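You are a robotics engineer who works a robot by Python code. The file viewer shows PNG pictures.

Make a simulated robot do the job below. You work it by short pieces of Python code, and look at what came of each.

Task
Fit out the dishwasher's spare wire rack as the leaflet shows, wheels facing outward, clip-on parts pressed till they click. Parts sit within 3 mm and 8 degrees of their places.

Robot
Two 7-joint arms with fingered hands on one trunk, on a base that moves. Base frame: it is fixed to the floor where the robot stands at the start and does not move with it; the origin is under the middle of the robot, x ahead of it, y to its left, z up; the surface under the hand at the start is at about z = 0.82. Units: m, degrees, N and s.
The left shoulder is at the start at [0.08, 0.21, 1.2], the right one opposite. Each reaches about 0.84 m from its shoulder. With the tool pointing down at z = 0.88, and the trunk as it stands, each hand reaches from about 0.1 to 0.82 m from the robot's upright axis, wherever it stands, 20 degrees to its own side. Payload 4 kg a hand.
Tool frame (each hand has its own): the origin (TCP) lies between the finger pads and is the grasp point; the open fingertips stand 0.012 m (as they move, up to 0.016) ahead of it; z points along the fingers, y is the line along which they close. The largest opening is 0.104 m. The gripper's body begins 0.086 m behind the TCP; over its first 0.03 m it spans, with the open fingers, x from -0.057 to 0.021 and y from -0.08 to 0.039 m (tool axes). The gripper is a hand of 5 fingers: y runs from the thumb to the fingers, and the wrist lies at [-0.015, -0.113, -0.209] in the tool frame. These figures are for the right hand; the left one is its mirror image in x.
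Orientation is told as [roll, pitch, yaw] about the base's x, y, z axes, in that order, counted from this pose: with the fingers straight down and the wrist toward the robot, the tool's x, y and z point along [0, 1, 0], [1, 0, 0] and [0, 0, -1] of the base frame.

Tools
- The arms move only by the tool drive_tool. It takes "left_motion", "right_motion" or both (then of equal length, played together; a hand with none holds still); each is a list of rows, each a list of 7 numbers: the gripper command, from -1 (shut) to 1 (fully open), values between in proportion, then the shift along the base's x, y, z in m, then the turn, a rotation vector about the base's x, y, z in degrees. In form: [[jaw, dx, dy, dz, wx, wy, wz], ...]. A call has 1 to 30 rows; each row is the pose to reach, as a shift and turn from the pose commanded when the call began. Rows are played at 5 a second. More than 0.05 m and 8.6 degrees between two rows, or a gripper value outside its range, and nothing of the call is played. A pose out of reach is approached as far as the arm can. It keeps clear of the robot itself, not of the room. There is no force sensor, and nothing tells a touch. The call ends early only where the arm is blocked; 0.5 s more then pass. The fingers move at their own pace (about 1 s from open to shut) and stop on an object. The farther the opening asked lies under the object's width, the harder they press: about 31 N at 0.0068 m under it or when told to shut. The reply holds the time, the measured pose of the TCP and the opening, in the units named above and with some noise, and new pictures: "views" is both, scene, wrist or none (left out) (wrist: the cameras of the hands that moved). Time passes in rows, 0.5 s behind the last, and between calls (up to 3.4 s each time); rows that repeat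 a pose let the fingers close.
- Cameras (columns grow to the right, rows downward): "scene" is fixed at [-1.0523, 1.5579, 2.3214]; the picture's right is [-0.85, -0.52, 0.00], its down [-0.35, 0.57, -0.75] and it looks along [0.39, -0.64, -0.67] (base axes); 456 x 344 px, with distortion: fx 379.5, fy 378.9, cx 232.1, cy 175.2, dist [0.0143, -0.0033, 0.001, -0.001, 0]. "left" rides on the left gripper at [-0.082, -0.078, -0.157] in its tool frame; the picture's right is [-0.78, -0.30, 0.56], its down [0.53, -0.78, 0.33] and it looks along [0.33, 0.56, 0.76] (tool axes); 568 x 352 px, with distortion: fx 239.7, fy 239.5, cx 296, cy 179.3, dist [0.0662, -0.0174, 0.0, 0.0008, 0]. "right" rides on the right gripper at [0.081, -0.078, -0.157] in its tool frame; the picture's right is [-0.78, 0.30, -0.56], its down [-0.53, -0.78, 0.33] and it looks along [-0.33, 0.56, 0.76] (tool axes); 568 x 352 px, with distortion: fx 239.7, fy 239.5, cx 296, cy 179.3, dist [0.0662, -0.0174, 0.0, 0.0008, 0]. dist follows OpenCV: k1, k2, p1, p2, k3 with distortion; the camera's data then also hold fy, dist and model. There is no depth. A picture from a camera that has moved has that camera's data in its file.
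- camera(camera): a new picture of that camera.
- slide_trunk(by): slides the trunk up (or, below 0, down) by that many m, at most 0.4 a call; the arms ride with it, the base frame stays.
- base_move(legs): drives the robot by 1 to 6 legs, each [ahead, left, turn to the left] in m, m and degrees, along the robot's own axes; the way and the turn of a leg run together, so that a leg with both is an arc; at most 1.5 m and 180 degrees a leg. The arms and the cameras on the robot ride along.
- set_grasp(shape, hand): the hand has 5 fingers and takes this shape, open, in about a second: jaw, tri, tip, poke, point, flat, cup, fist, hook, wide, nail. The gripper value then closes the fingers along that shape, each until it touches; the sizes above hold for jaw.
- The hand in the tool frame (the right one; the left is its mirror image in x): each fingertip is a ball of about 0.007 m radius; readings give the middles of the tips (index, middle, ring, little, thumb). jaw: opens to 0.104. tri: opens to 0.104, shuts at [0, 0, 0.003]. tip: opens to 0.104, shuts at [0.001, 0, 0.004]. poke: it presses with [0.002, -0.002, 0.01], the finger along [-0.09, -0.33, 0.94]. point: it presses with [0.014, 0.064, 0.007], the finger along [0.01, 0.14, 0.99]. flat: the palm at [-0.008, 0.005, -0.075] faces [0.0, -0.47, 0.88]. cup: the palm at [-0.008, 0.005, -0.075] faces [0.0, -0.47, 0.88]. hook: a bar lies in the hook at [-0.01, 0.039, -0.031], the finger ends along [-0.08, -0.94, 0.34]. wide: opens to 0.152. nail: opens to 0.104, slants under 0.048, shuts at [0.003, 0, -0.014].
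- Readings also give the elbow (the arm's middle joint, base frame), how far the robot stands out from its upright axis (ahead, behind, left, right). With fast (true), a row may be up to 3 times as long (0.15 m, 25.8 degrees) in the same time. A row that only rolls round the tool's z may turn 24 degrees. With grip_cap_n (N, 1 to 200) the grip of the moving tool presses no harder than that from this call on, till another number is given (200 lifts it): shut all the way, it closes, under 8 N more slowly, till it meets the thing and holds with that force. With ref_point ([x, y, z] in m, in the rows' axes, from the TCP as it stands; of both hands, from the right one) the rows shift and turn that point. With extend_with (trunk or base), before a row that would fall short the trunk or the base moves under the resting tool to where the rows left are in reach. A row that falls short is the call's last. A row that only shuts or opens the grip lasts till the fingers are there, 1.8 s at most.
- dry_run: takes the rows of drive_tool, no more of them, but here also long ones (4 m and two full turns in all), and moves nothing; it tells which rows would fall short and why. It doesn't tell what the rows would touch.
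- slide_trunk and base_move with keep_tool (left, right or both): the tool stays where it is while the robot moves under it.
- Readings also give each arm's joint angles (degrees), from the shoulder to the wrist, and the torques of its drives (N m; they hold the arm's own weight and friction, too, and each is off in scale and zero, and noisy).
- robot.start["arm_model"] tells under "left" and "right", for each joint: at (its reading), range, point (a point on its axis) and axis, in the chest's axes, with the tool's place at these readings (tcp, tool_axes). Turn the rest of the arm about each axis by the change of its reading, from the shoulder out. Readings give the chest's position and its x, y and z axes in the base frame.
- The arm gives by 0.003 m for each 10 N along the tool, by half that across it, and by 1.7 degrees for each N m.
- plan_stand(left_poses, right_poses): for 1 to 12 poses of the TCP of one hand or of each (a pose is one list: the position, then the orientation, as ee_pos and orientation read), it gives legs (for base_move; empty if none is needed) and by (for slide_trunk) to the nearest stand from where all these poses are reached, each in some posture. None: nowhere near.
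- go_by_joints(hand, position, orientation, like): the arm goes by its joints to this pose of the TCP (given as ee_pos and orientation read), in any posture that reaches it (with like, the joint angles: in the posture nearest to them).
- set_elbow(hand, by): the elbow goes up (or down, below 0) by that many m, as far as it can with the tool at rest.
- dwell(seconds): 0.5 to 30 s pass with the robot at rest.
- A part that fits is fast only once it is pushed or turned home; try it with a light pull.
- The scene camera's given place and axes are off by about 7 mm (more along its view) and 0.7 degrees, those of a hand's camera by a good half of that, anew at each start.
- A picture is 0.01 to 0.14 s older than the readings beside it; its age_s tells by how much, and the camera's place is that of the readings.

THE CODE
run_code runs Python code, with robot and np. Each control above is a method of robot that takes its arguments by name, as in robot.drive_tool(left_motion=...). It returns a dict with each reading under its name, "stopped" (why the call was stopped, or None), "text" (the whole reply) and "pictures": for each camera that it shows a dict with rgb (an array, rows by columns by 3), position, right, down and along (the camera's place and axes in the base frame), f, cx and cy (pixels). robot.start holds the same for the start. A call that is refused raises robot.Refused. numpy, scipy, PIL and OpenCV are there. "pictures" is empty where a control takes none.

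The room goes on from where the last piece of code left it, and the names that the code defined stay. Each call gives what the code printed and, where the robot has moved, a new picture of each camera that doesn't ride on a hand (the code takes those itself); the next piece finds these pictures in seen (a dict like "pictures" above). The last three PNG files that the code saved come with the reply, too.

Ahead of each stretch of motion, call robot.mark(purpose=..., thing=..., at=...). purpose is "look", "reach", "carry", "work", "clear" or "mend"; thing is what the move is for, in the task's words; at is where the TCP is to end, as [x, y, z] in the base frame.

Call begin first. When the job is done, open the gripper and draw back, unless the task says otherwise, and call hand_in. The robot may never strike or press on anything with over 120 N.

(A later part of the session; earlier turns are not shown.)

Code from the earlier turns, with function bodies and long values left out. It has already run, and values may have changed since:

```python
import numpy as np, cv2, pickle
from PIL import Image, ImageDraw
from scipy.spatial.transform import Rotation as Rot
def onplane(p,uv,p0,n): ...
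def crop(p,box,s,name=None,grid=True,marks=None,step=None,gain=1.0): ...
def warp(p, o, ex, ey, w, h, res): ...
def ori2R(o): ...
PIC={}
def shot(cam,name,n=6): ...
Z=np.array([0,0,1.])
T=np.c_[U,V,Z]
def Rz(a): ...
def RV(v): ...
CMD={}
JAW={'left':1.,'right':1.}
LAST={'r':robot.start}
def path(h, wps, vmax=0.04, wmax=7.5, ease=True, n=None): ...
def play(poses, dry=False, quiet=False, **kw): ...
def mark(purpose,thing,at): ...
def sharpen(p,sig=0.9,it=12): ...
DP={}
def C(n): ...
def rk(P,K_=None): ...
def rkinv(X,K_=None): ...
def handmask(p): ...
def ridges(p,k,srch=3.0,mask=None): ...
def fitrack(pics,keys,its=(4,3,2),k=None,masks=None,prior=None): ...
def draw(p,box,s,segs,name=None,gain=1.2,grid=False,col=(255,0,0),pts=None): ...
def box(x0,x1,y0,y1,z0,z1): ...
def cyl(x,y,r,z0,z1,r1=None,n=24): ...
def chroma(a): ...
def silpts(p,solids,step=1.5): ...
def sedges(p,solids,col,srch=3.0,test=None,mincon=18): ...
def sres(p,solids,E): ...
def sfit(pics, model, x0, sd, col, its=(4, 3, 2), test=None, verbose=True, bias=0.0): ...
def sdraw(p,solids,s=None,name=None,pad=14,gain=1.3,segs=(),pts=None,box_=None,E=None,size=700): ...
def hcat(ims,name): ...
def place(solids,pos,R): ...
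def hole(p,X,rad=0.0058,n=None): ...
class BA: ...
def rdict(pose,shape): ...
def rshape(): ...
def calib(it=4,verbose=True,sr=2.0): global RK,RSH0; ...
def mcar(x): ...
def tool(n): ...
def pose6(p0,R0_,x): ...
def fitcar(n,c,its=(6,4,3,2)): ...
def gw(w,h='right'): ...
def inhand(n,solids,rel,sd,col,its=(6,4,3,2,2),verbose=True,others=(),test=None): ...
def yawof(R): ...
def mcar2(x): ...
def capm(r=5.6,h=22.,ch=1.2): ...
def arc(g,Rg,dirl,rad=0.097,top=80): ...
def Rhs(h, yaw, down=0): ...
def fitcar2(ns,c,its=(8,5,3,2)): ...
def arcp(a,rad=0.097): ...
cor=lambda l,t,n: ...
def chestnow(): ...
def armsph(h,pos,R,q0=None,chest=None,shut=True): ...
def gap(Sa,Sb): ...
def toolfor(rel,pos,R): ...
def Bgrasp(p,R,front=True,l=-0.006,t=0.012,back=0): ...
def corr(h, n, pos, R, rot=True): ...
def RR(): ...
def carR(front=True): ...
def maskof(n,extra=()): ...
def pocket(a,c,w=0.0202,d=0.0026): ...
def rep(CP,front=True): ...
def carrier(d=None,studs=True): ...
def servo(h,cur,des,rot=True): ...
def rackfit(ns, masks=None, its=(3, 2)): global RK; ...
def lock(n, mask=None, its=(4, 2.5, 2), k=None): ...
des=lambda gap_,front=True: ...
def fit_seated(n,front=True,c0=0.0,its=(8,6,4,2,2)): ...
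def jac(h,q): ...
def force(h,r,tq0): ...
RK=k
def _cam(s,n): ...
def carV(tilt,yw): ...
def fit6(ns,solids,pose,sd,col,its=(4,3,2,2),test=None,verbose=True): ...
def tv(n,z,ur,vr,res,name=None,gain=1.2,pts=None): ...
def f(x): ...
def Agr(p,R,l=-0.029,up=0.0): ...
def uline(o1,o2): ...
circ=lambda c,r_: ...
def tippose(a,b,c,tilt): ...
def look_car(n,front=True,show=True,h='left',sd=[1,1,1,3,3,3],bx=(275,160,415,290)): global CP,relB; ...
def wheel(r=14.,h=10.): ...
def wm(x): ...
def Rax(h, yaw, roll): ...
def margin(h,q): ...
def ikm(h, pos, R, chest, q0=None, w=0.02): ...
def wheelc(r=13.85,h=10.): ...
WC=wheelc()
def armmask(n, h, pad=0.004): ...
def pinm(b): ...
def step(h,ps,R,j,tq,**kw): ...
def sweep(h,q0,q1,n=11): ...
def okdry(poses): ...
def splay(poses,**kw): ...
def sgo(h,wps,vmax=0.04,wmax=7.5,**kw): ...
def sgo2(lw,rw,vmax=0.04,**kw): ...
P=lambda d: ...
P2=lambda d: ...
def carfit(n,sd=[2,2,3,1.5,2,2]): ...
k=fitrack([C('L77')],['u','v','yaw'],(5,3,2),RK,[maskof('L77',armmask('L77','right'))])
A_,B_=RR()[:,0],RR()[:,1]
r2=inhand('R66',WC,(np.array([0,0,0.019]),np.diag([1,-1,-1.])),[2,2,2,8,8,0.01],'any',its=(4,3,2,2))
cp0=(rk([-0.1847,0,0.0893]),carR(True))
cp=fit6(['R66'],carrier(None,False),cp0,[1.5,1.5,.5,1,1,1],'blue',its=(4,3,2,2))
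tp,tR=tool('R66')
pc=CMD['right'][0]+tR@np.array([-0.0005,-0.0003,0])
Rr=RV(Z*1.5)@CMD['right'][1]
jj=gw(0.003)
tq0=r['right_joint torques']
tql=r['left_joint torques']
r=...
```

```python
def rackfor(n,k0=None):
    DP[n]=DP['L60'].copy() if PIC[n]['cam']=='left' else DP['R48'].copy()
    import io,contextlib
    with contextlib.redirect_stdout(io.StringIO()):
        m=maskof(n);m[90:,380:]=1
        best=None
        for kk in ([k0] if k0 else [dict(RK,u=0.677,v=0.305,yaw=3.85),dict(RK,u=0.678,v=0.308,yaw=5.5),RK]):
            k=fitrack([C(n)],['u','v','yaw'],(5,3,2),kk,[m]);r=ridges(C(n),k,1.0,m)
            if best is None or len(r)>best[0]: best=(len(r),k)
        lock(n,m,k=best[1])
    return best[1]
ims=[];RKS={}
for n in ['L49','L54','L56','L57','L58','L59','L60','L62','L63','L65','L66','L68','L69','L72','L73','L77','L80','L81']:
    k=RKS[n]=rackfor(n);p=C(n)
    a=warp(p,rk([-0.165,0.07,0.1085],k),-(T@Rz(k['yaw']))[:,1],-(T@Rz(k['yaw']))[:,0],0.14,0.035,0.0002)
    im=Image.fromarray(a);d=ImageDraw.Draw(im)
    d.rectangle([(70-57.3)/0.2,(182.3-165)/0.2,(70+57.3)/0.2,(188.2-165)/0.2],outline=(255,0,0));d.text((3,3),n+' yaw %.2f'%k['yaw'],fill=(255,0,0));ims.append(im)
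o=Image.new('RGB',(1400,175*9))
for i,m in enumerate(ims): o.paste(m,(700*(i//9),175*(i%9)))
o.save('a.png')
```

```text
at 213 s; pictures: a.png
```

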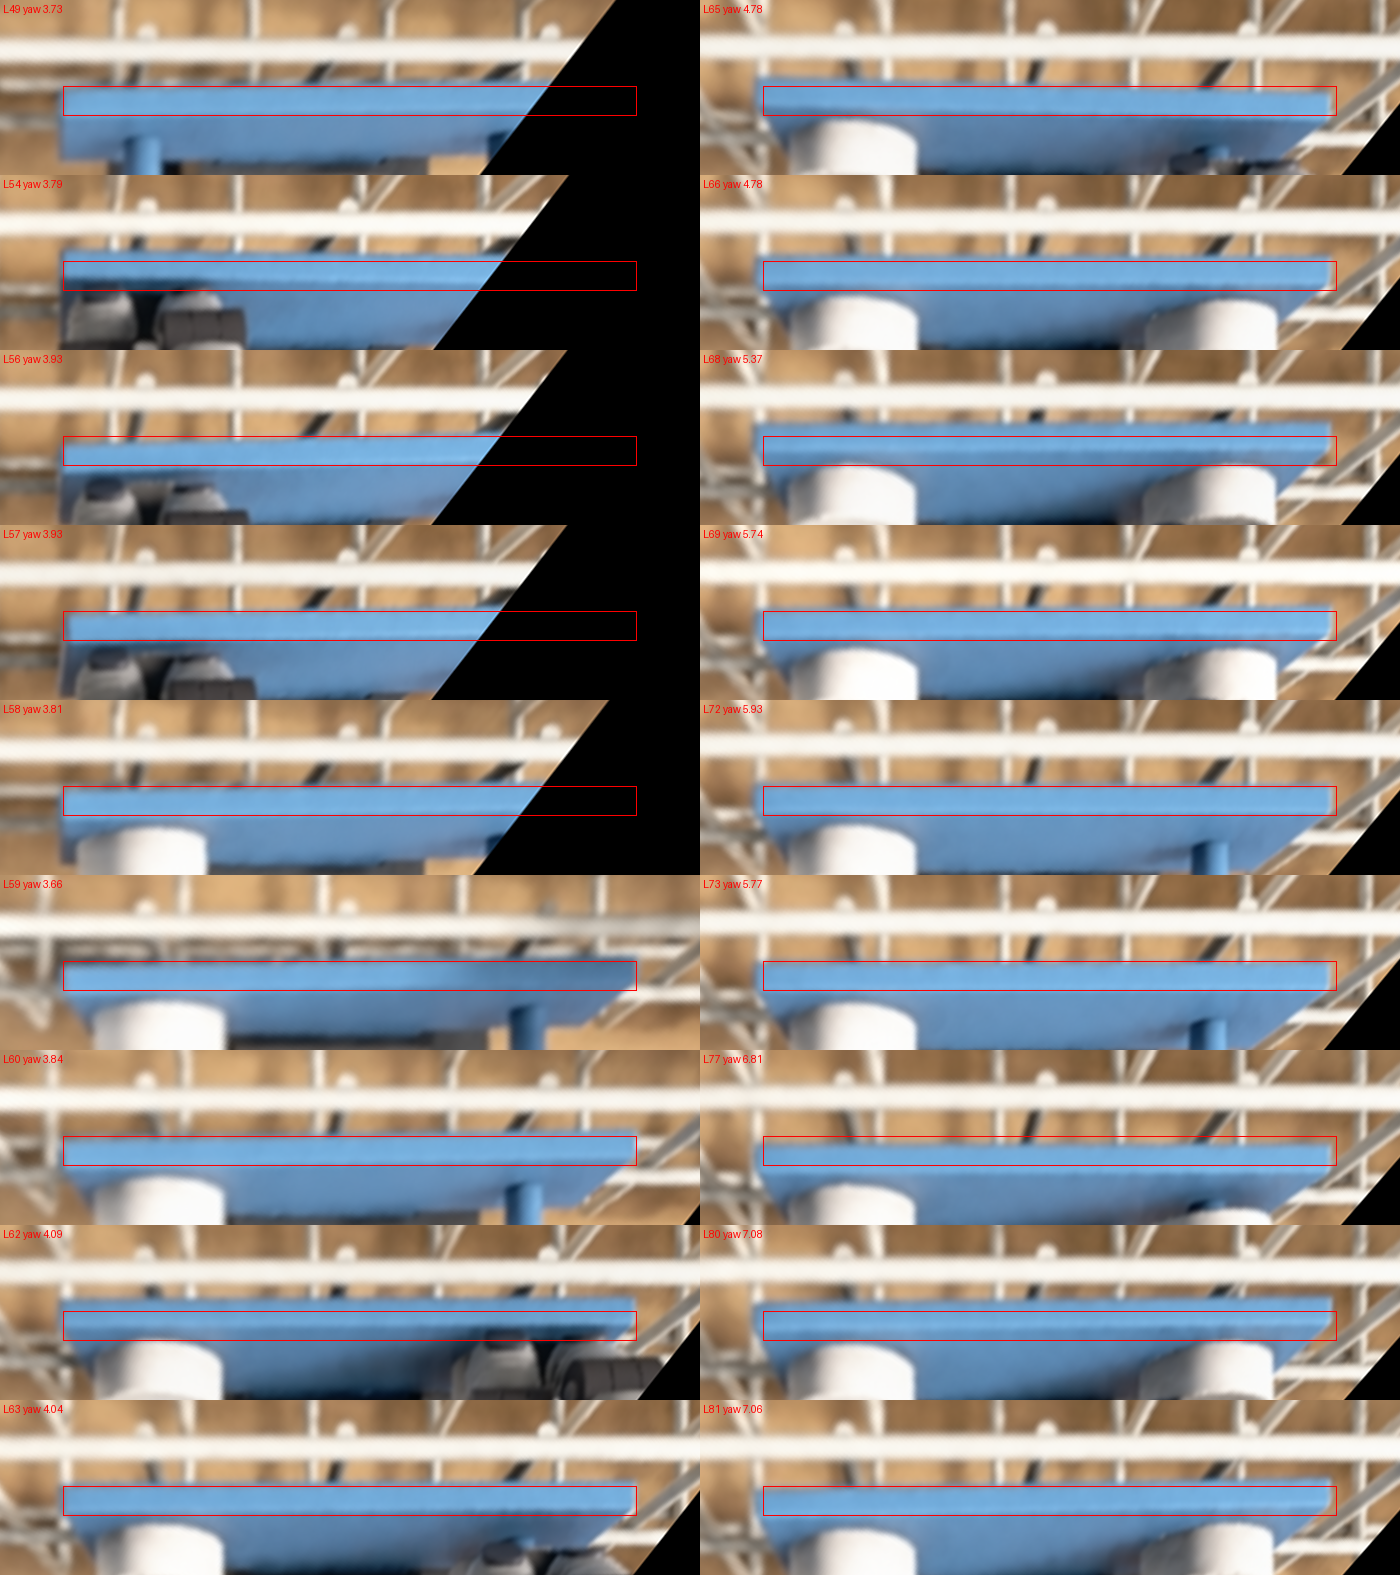

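```python
RK.update({a:RKS['L81'][a] for a in('u','v','yaw')});A_,B_=RR()[:,0],RR()[:,1]
r2=inhand('R70',WC,(np.array([0,0,0.019]),np.diag([1,-1,-1.])),[2,2,2,2,2,0.01],'any',its=(4,3,2,2));print(r2[0]*1e3)
tp,tR=tool('R70');Rr=CMD['right'][1];pg=CMD['right'][0]+tR@(r2[0]-np.array([0,-0.0005,0.0056]));print(rkinv(pg)*1e3)
mark('work','wheel',pg)
r=play({'right':[(CMD['right'][0]*0.5+pg*0.5,Rr,gw(0.036)),(pg,Rr,gw(0.036)),(pg,Rr,gw(0.015)),(pg,Rr,gw(0.015))]},quiet=True,grip_cap_n=10)
shot('right','R71');shot('left','L82');tq1=r['right_joint torques'];j=gw(0.015)
r=step('right',[pg-A_*0.003],Rr,j,tq1);shot('right','R72');shot('left','L83')
r=step('right',[pg-A_*0.0055],Rr,j,tq1);shot('right','R73');shot('left','L84')
hcat([crop(sharpen(C(n)),(250,190,325,260),6.5) for n in('R71','R72','R73')],'a.png')
hcat([crop(sharpen(C(n)),(468,85,568,180),5,gain=0.95) for n in('L82','L83','L84')],'b.png')
```

```text
n [62] med 0.18 x [-1.29  1.9  -2.24 -0.91 -1.58  0.  ] sd [0.43 0.39 0.92 1.67 1.67 0.01]
[-1.28994141 -1.90115975 21.24085464]
[-201.67856782  -35.68512016   88.47878651]
cmd [-204.7  -35.7   88.5] act [-204.4  -37.1   88. ] F [-0.1  0.3 -0.7] w 0.0207 0.0 None
cmd [-207.2  -35.7   88.5] act [-207.1  -35.4   87.8] F [ 0.9  0.5 -0.6] w 0.0206 0.0 None
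at 216 s; pictures: scene, a.png, b.png
```

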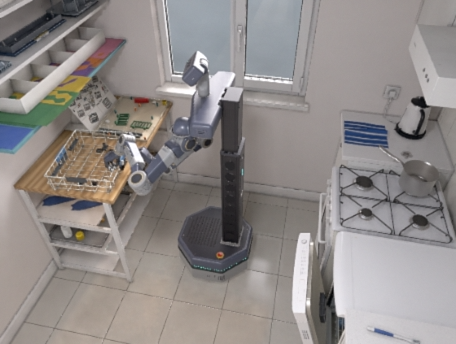

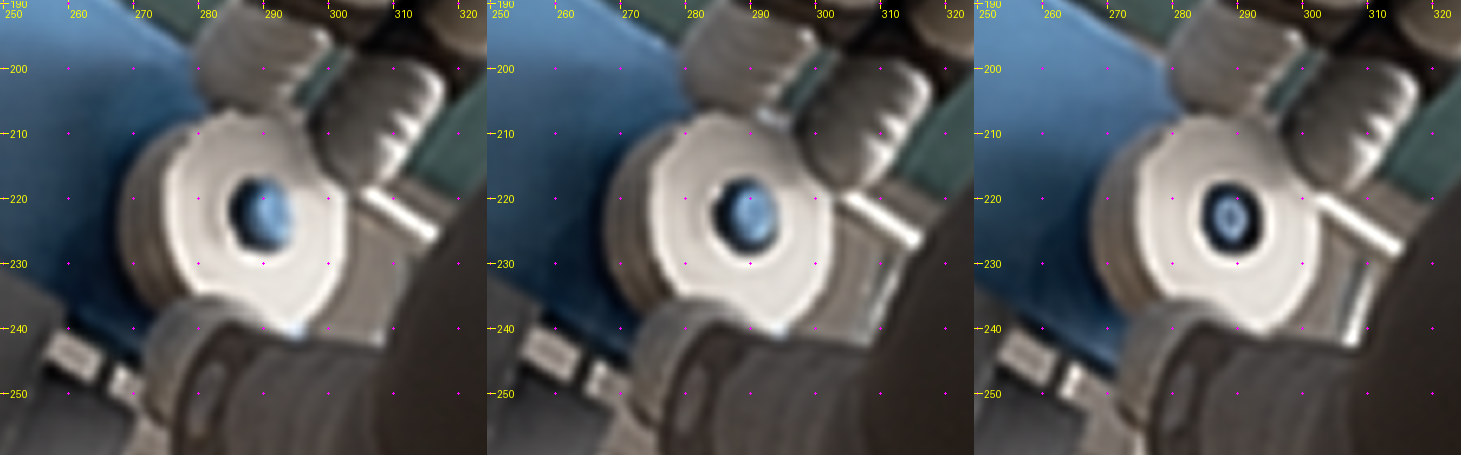

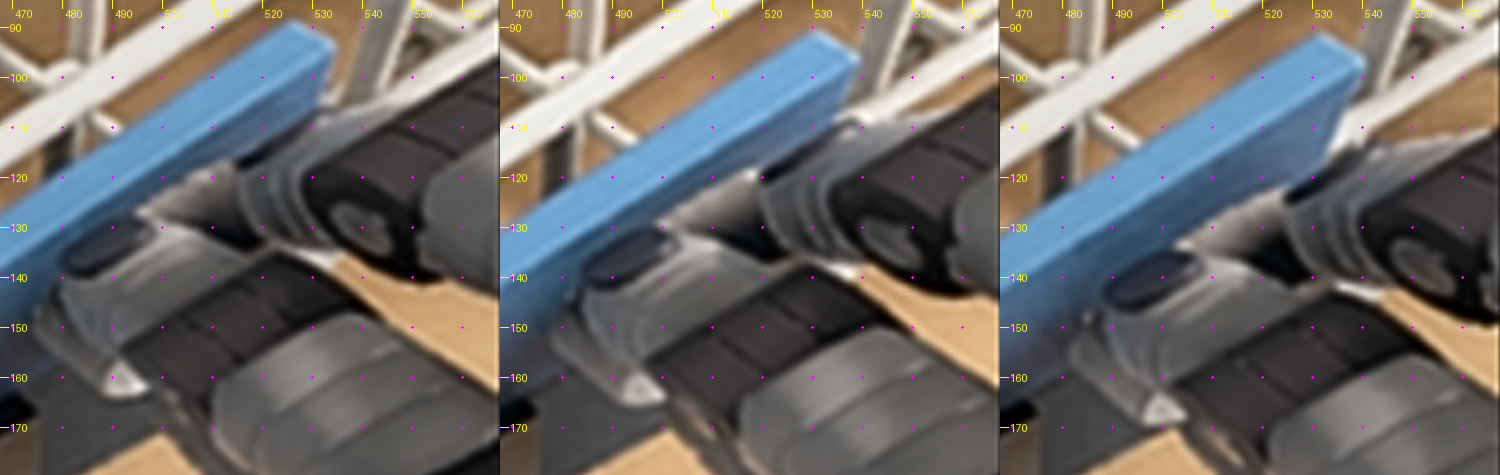

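```python
mark('work','wheel carrier',pg+Z*0.006)
r=step('right',[pg-A_*0.003+Z*0.002,pg-A_*0.002+Z*0.006],Rr,j,tq1);shot('right','R74');shot('left','L85')
hcat([crop(sharpen(C(n)),(140,130,330,290),4) for n in('R72','R74')],'a.png')
hcat([crop(sharpen(C(n)),(340,80,568,250),3.3,gain=0.95) for n in('L83','L85')],'b.png')
```

```text
cmd [-203.7  -35.7   94.5] act [-204.6  -36.1   94. ] F [-0.6  0.5 -1.6] w 0.0205 0.0 None
at 217 s; pictures: scene, a.png, b.png
```

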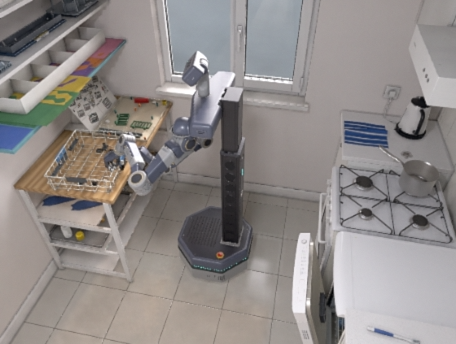

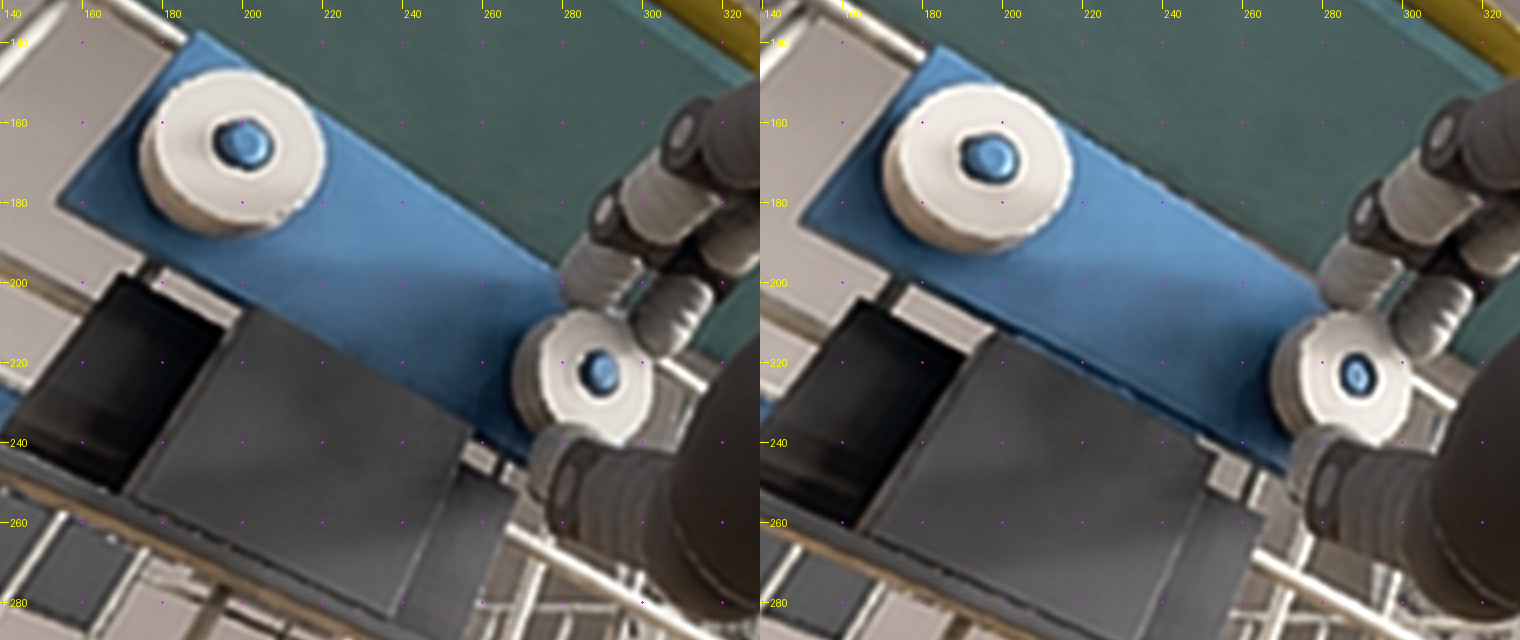

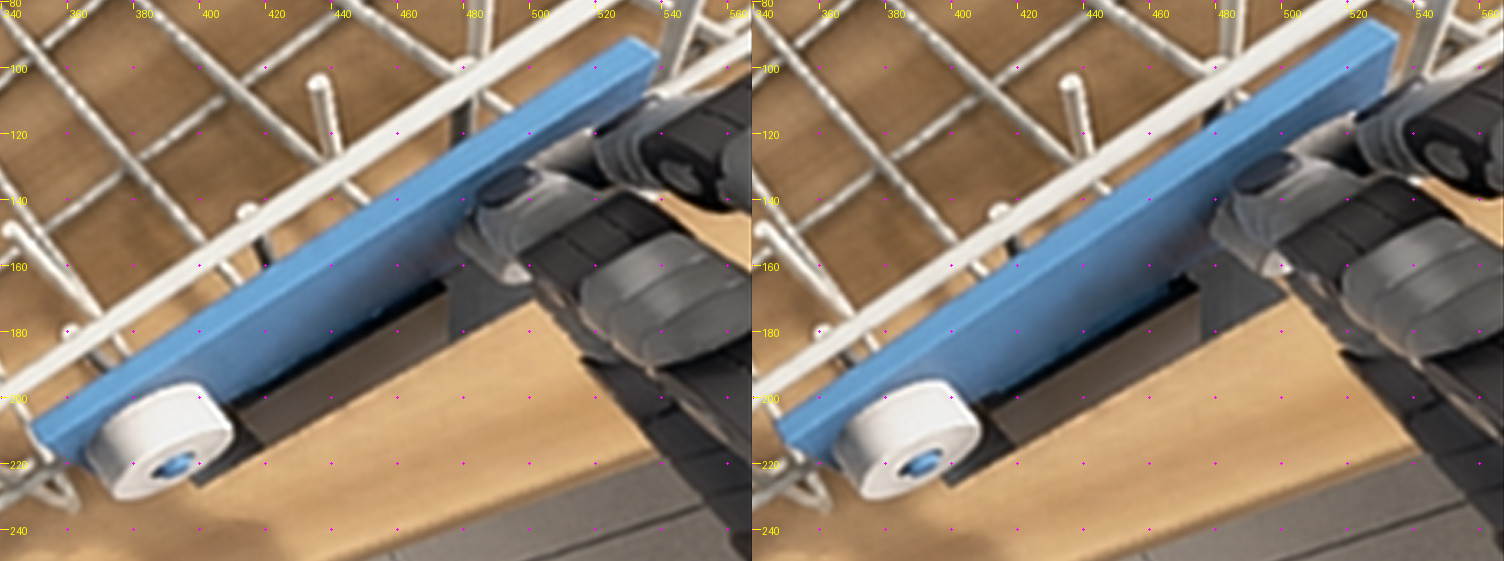

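```python
mark('mend','wheel carrier',pg+Z*0.02)
r=step('right',[pg-A_*0.002+Z*d for d in(0.009,0.012)],Rr,j,tq1);shot('right','R75');shot('left','L86')
hcat([crop(sharpen(C('R75')),(130,120,330,300),4),crop(sharpen(C('L86')),(340,60,568,250),3.3,gain=0.95)],'a.png')
```

```text
cmd [-203.7  -35.7  100.5] act [-204.4  -37.2   99.4] F [ 0.4  0.8 -1.4] w 0.0209 0.0 None
at 218 s; pictures: scene, a.png
```

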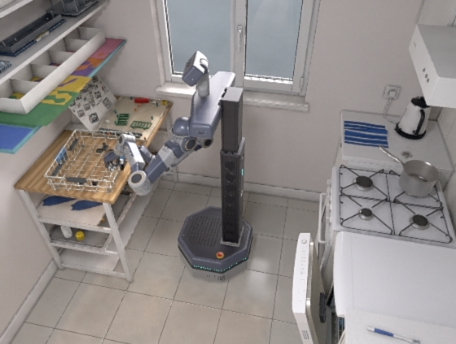

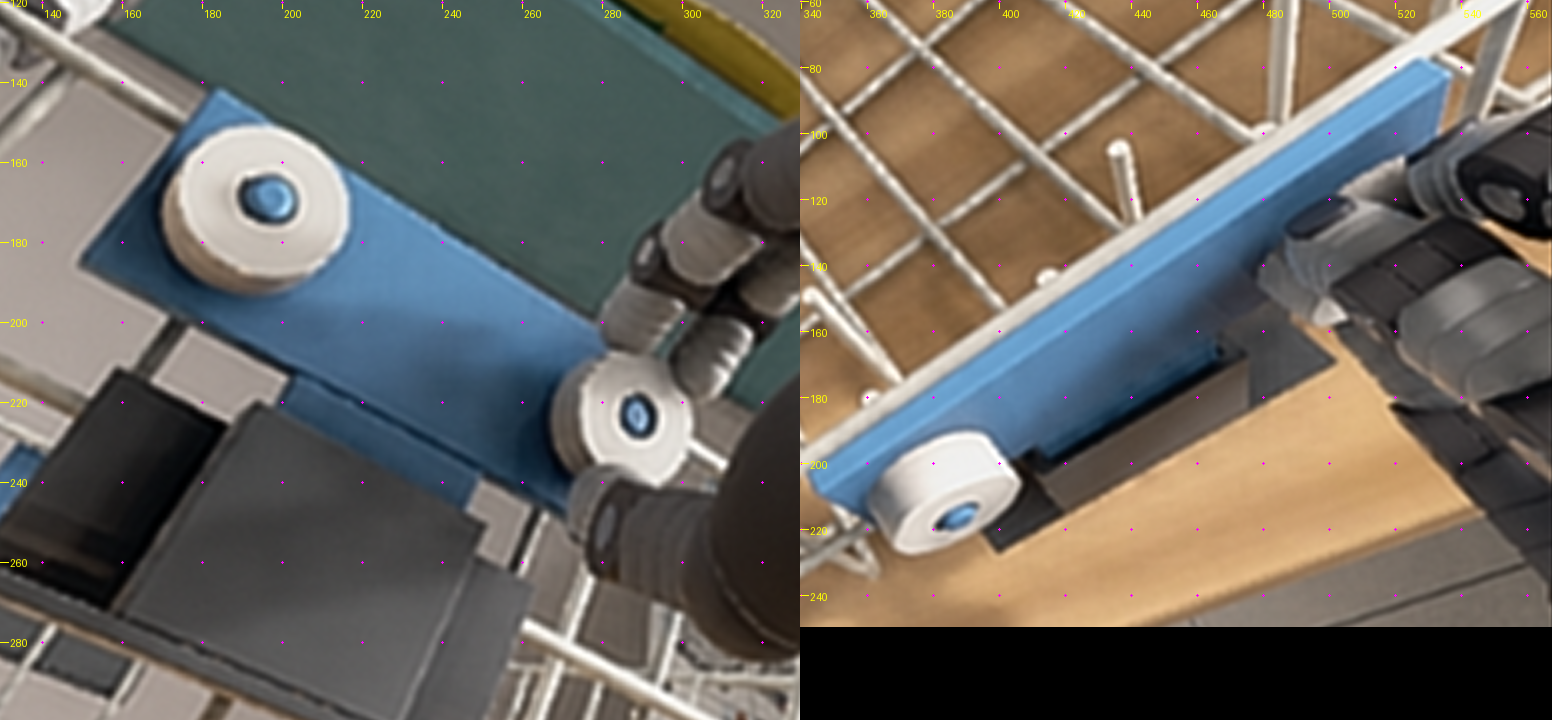

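```python
pl,Rl=CMD['left'];RB=RR()@ori2R([0,0,0])
hv=rk([-0.1855,0.004,0.160])
L=[(pl,Rl,gw(0.012,'left')),(pl,Rl,gw(0.03,'left'))]
CMDl=CMD['left'];JAW['left']=gw(0.03,'left')
L+=path('left',[(pl+Z*0.045,Rl,gw(0.03,'left')),(hv,RB,gw(0.026,'left'))],vmax=0.035)
Rp=[(pg-A_*0.002+Z*0.012,Rr,j)]*3+[(pg-A_*0.002+Z*d,Rr,j) for d in(0.015,0.018,0.021)]
q,e,P_,S=armsph('right',*Rp[-1][:2]);ql,el,Pl,Sl=armsph('left',hv-Z*0.03,RB);print(gap(S,Sl),ql.round(),el)
r=splay({'left':L,'right':Rp});print(force('right',r,tq1))
shot('right','R76');shot('left','L87')
crop(PIC['R76'],(100,0,400,352),3,'a.png',grid=False)
crop(PIC['L87'],(200,100,568,352),3,'b.png',grid=False)
```

```text
(np.float64(0.014), 6, 18) [ 33.  73. -85. 103.  39. -88.  73.] 0.0016443089915843805
t 221.4 stopped None base [-0.0818, 0.1785, 19.5] chest [-0.0774, 0.1789, 1.1964]
  left uvz [0.5003 0.2917 0.9805] ori [-0.1  0.1  6.9] err [ 0.3 -0.6  0.1] [-0.1  0.1 -0.2] w 0.0281 elb [0.301 0.574 1.128] 
    q [31.7, 77.6, -81.4, 103.7, 43.8, -91.1, 73.0] tq [-1.37, 12.74, 5.15, 0.43, -0.91, 0.14, 0.01]
  right uvz [0.4861 0.2495 0.9281] ori [-37.  -89.7  42.3] err [-0.8 -1.2 -1.8] [-0.2  0.2 -0. ] w 0.0207 elb [ 0.088 -0.006  0.897] 
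    q [-35.9, 8.3, -13.7, 62.8, -142.0, -69.2, 136.0] tq [1.0, 8.35, -0.76, 4.64, -0.91, -0.88, 0.24]
[ 0.5  0.9 -1.3]
at 221 s; pictures: scene, a.png, b.png
```

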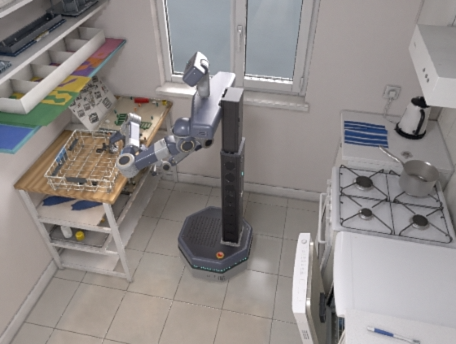

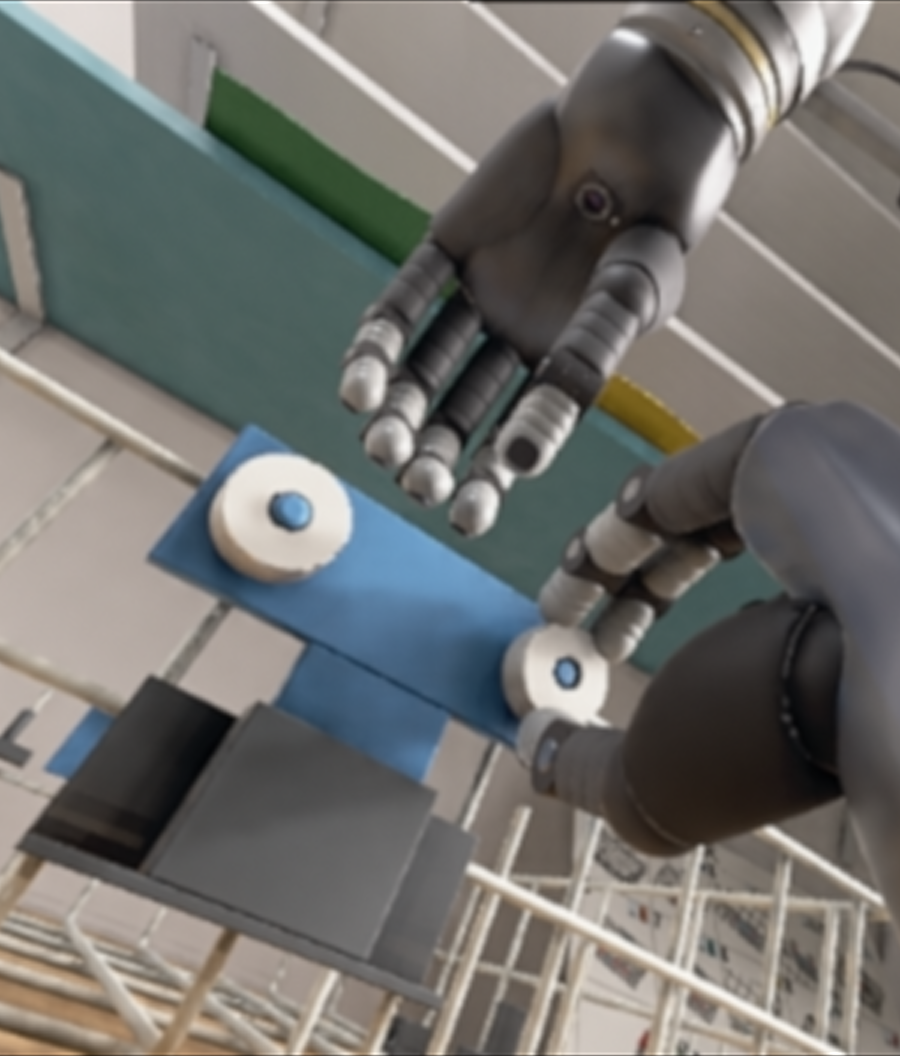

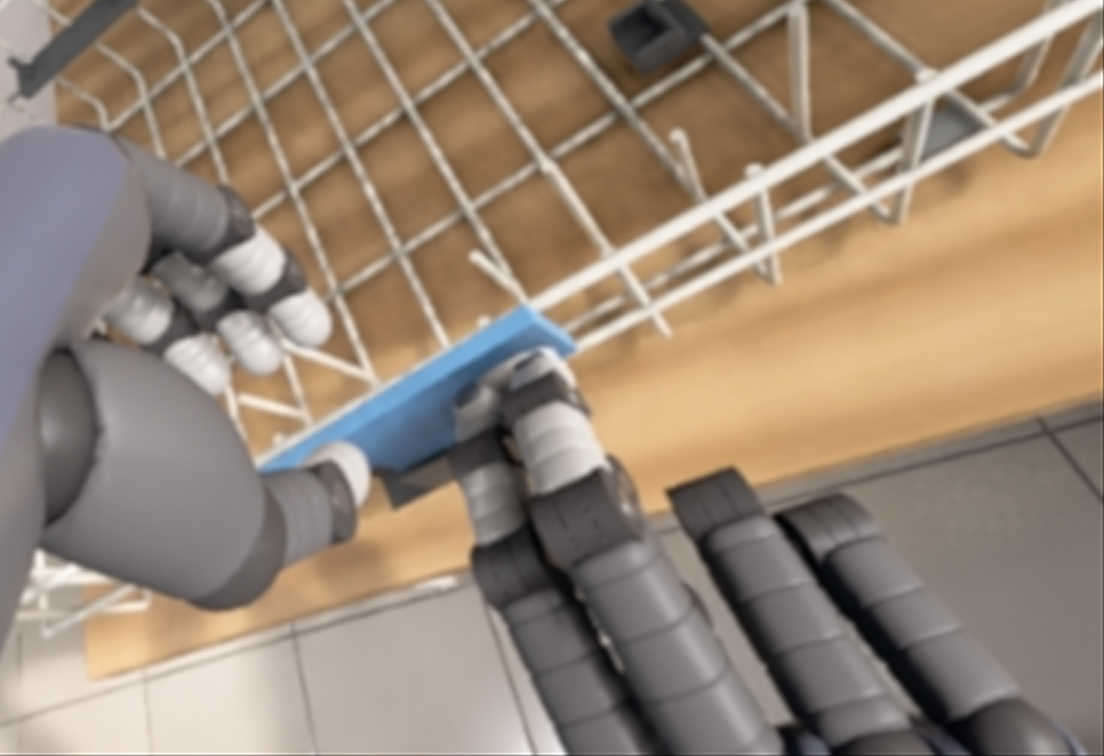

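```python
DP['R76']=DP['R66'].copy();mR=maskof('R76',armmask('R76','left'));mL=maskof('L87',armmask('L87','right'));DP['L87']=DP['L81'].copy()
k=fitrack([C('L87')],['u','v','yaw'],(5,3,2),RK,[mL]);RK.update(u=k['u'],v=k['v'],yaw=k['yaw']);A_,B_=RR()[:,0],RR()[:,1]
lock('L87',mL);lock('R76',mR)
cp=fit6(['R76','L87'],carrier(None,False),(rk([-0.186,0.002,0.107]),RV(A_*-4)@carR(True)),[2,2,2,4,2,4],'blue',its=(6,4,3,2,2))
print(rkinv(cp[0])*1e3,(RR().T@cp[1]).round(3))
top=cp[0]+cp[1]@np.array([0,0.0192,0]);bot=cp[0]+cp[1]@np.array([0,-0.054,0]);print('top',rkinv(top)*1e3,'tongue end',rkinv(bot)*1e3)
hcat([sdraw(sharpen(C(n)),place(carrier(None,False),*cp),gain=1) for n in('R76','L87')],'a.png')
print(rkinv(tool('L87')[0])*1e3,rkinv(CMD['left'][0])*1e3)
```

```text
n [606] med 0.126 {'u': 0.6847, 'v': 0.3106, 'yaw': 7.1792}
lock L87 604 med 0.08 [ 1.  -1.3 -0.9] [-0.04 -0.07 -0.02]
lock R76 109 med 0.21 [ 0.1 -1.5  0.5] [-0.09 -0.01  0.26]
n [184, 101] med 0.17 x [-1.03  0.6  -1.84  3.15  1.06 -1.74] sd [0.06 0.06 0.07 0.19 0.13 0.09]
[-184.16256794    3.06405837  107.52211988] [[ 0.019 -0.055 -0.998]
 [-0.999  0.039 -0.022]
 [ 0.04   0.998 -0.054]]
top [-185.21287633    3.80986503  126.67885824] tongue end [-181.2085756     0.96647717   53.64379323]
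[-184.71695926    3.06234891  158.33957251] [-185.5356956     4.89589894  160.        ]
at 221 s; pictures: a.png
```

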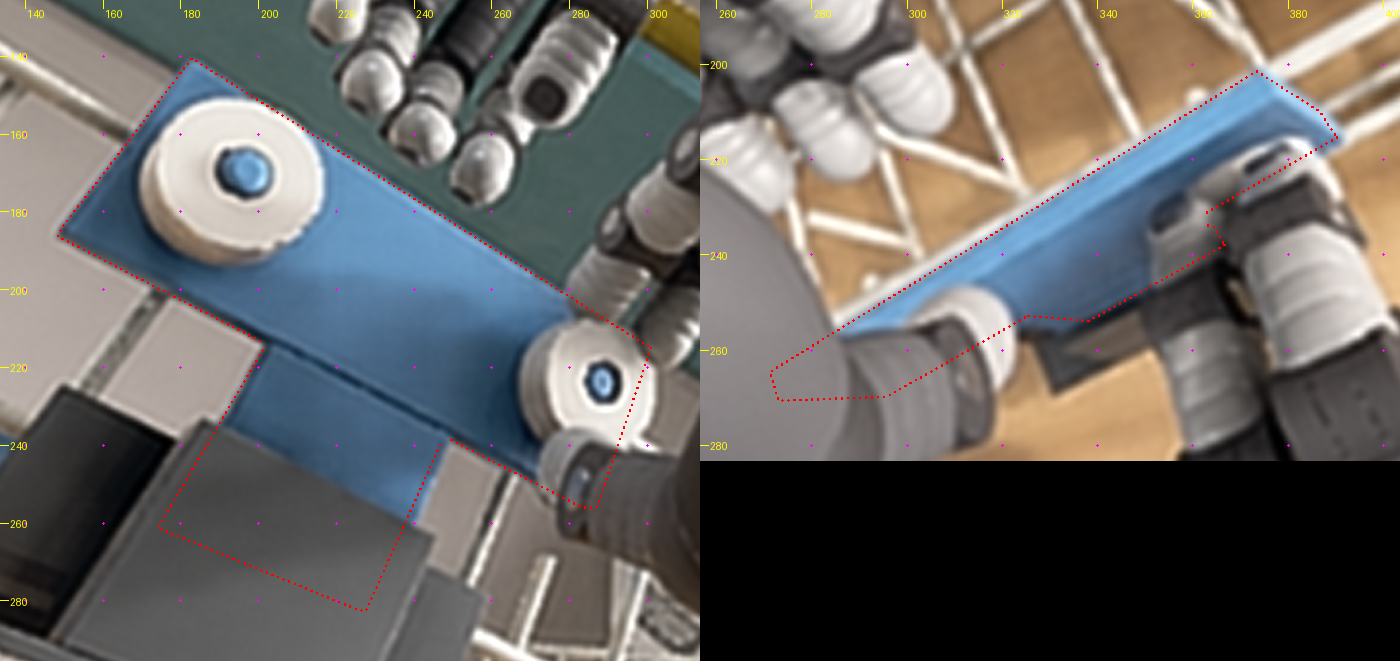

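```python
tl,tlR=tool('L87');Rl=CMD['left'][1]
pl=CMD['left'][0]+(rk([-0.1856,0.004,0.129])-tl);mark('mend','wheel carrier',pl)
pr=CMD['right'][0]
L=path('left',[(pl,Rl,gw(0.018,'left'))],n=4)+[(pl,Rl,-1.)]*3
r=splay({'left':L,'right':[(pr+Z*0.003,Rr,j),(pr+Z*0.005,Rr,j)]},grip_cap_n=10);print(r['left_fingertips'])
shot('right','R77');shot('left','L88')
hcat([crop(sharpen(PIC['R77']),(130,100,330,300),4,grid=False),crop(sharpen(PIC['L88']),(250,160,420,300),4,grid=False)],'a.png')
```

```text
t 224.2 stopped None base [-0.0818, 0.1785, 19.5] chest [-0.0778, 0.1787, 1.1964]
  left uvz [0.5007 0.2929 0.9503] ori [-0.1  0.   6.7] err [ 1.7 -0.2 -0.8] [-0.1 -0.  -0.4] w 0.0024 elb [0.296 0.577 1.111] 
    q [32.7, 74.0, -84.9, 103.4, 39.7, -88.1, 73.5] tq [-1.8, 12.66, 4.89, 0.6, -0.83, 0.01, 0.04]
  right uvz [0.4861 0.2488 0.9358] ori [-38.1 -89.6  43.6] err [-0.7 -1.9  0.9] [-0.3  0.3  0.2] w 0.0195 elb [ 0.083 -0.007  0.898] 
    q [-35.9, 8.0, -13.7, 64.2, -141.8, -68.4, 135.2] tq [1.07, 8.6, -0.08, 4.58, -0.54, -0.59, 0.09]
[[-0.005, 0.008, 0.0045], [0.0114, 0.0087, 0.0042], [0.0268, 0.0064, 0.0011], [0.0433, 0.0047, -0.0122], [0.0, -0.0091, 0.0038]]
at 224 s; pictures: scene, a.png
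```

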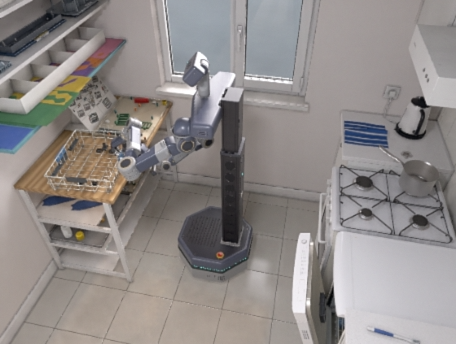

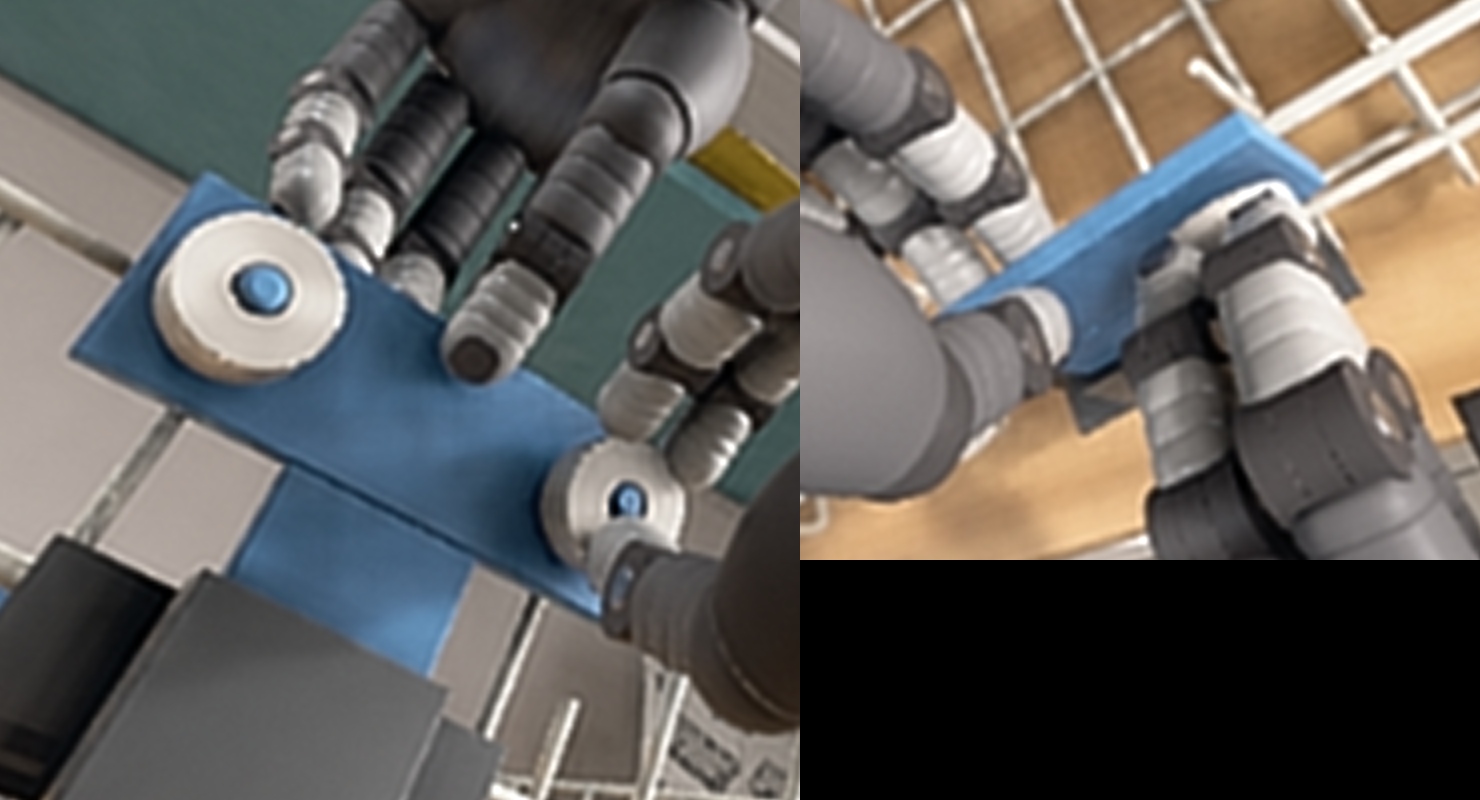

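```python
pr=CMD['right'][0];mark('clear','wheel',pr-A_*0.025)
r=play({'right':[(pr,Rr,gw(0.028)),(pr-A_*0.001,Rr,gw(0.036)),(pr-A_*0.008,Rr,gw(0.038)),(pr-A_*0.025-Z*0.01,Rr,gw(0.038))]},quiet=True)
shot('right','R78');shot('left','L89')
DP['R78']=DP['R76'].copy();mR=maskof('R78',armmask('R78','left'));mL=maskof('L89',armmask('L89','right'));DP['L89']=DP['L87'].copy()
lock('L89',mL);lock('R78',mR)
def carrep(cp):
    top=cp[0]+cp[1]@np.array([0,0.0192,0]);bot=cp[0]+cp[1]@np.array([0,-0.054,0]);print('top',(rkinv(top)*1e3).round(1),'tongue end',(rkinv(bot)*1e3).round(1),'rot',Rot.from_matrix(RR().T@cp[1]@carR(True).T@RR()).as_rotvec(degrees=True).round(1))
cp=fit6(['R78','L89'],carrier(None,False),(cp[0]+Z*0.005,cp[1]),[2,2,2,4,3,4],'blue',its=(6,4,3,2,2));carrep(cp)
hcat([sdraw(sharpen(C(n)),place(carrier(None,False),*cp),gain=1,pad=25) for n in('R78','L89')],'a.png')
```

```text
lock L89 552 med 0.08 [ 1.9 -0.2  0.3] [ 0.03 -0.09  0.07]
lock R78 111 med 0.24 [ 1.  -0.8 -1.8] [-0.14  0.13  0.21]
n [171, 101] med 0.2 x [-0.49 -0.8  -0.14 -0.83  0.22  0.45] sd [0.07 0.07 0.09 0.17 0.17 0.1 ]
top [-184.8    4.4  130.9] tongue end [-181.8    1.    57.8] rot [-2.7 -2.3  1.4]
at 226 s; pictures: scene, a.png
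```

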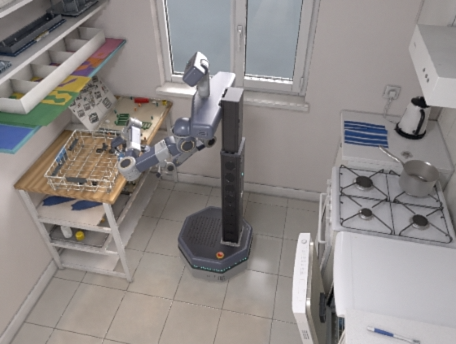

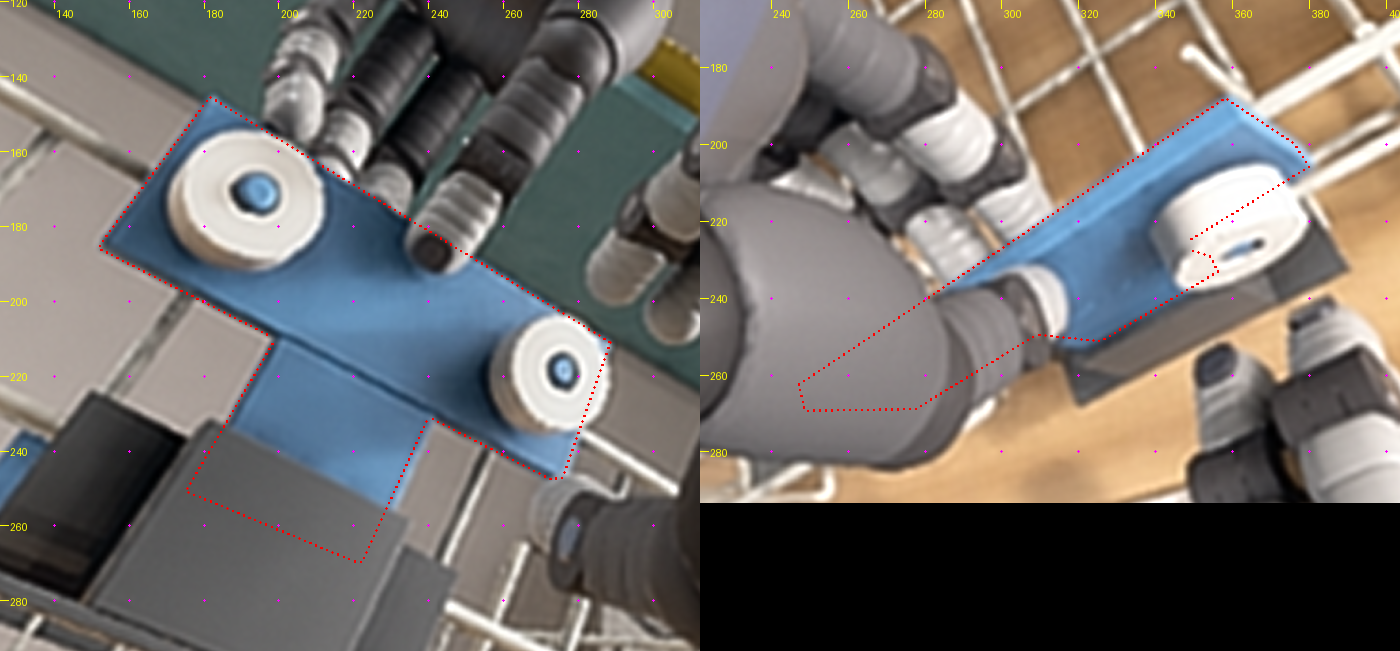

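```python
pl,Rl=CMD['left'];bot=cp[0]+cp[1]@np.array([0,-0.054,0])
dR=RV(A_*2.4+B_*1.0-Z*1.0)
pu=bot+Z*0.022+dR@(pl-bot);Ru=dR@Rl;mark('mend','wheel carrier',pu)
tql=LAST['r']['left_joint torques']
r=splay({'left':path('left',[(pu,Ru,-1.)],n=4)});print(force('left',r,tql))
shot('right','R79');shot('left','L90')
DP['R79']=DP['R78'].copy();mL=maskof('L90',armmask('L90','right'));DP['L90']=DP['L89'].copy();lock('L90',mL)
cp2=fit6(['R79','L90'],carrier(None,False),(bot+Z*0.022+dR@(cp[0]-bot),dR@cp[1]),[2,2,2,4,3,4],'blue',its=(6,4,3,2,2));carrep(cp2)
hcat([sdraw(sharpen(C(n)),place(carrier(None,False),*cp2),gain=1,pad=35) for n in('R79','L90')],'a.png')
crop(sharpen(PIC['R79']),(165,195,255,280),10,'b.png',gain=1.3)
```

```text
t 227.6 stopped None base [-0.0819, 0.1785, 19.5] chest [-0.0776, 0.1791, 1.2002]
  left uvz [0.5017 0.2903 0.9742] ori [2.3 0.9 5.9] err [ 1.  -0.   0.9] [-0.1 -0.1 -0.2] w 0.0023 elb [0.309 0.568 1.132] 
    q [30.1, 77.5, -82.6, 102.0, 43.6, -91.4, 71.7] tq [-1.35, 13.08, 4.68, 0.29, -1.06, -0.02, 0.07]
[-1.4 -0.4  1.1]
lock L90 590 med 0.1 [ 1.2 -0.8 -1. ] [ 0.   -0.18  0.  ]
n [187, 118] med 0.26 x [ 0.13  0.49  1.9  -4.25  6.1  -1.12] sd [0.08 0.08 0.08 0.13 0.16 0.11]
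top [-183.9    1.   153.4] tongue end [-187.8    1.7   80.3] rot [0.7 3.  6.4]
at 228 s; pictures: scene, a.png, b.png
```

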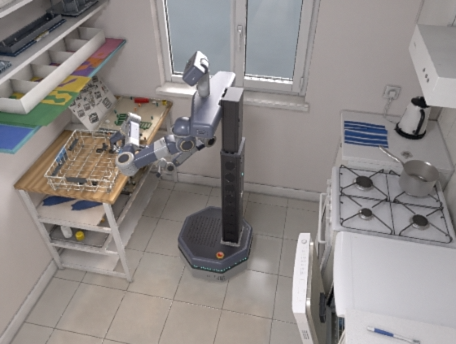

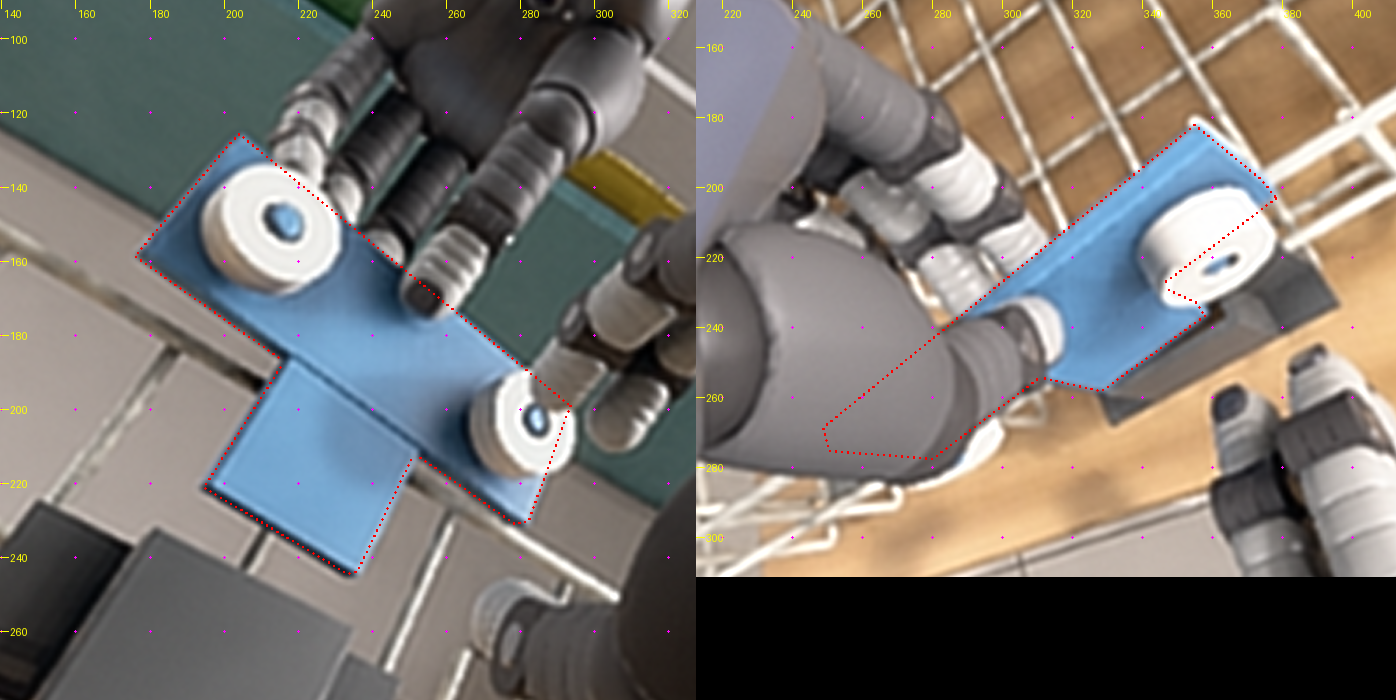

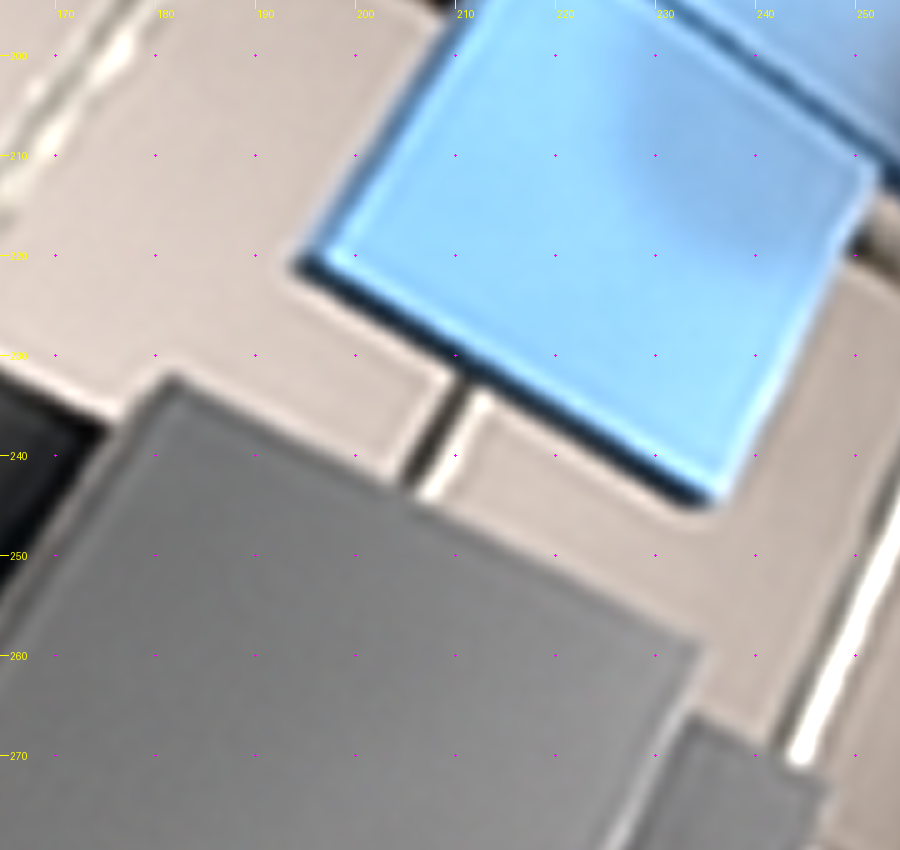

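```python
def pocket(a,c,hw,ht,b=0,s=-1):
    return rk([(s*(a+i*ht),b+j*hw,c) for i,j in[(-1,-1),(-1,1),(1,1),(1,-1),(-1,-1)]])
segs=[pocket(0.18556,0.0725,0.02025,0.00313)]
hcat([draw(sharpen(C('L90')),(315,215,400,285),9,segs,gain=1.8,grid=True),draw(sharpen(C('R79')),(165,210,250,280),9,segs,gain=1.2,grid=True)],'a.png')
draw(sharpen(C('L86')),(390,145,490,235),10,[rk([(-(0.18556+i*.00313),j*0.02025,0.0725) for i,j in[(-1,-1),(-1,1),(1,1),(1,-1),(-1,-1)]],RKS['L81'])],'b.png',gain=1.8,grid=True) if (DP.__setitem__('L86',DP['L81'].copy()) is None) else None
for uv in[(182,232),(234.3,259.3)]:
    print([ (rkinv(onplane(C('R79'),uv,rk([a,0,0]),A_))*1e3).round(1) for a in(-0.189,-0.191)])
for uv in[(197,220.3),(236.5,244)]:
    print([ (rkinv(onplane(C('R79'),uv,rk([a,0,0]),A_))*1e3).round(1) for a in(-0.188,-0.190,-0.192)])
```

```text
[array([-189. ,   24.3,   69. ]), array([-191. ,   24.5,   68.6])]
[array([-189. ,  -21.5,   68.6]), array([-191. ,  -20.8,   68.2])]
[array([-188. ,   19.5,   81.8]), array([-190. ,   19.8,   81.2]), array([-192. ,   20.1,   80.6])]
[array([-188. ,  -17.8,   80.2]), array([-190. ,  -17.2,   79.6]), array([-192. ,  -16.5,   79. ])]
at 228 s; pictures: a.png, b.png
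```

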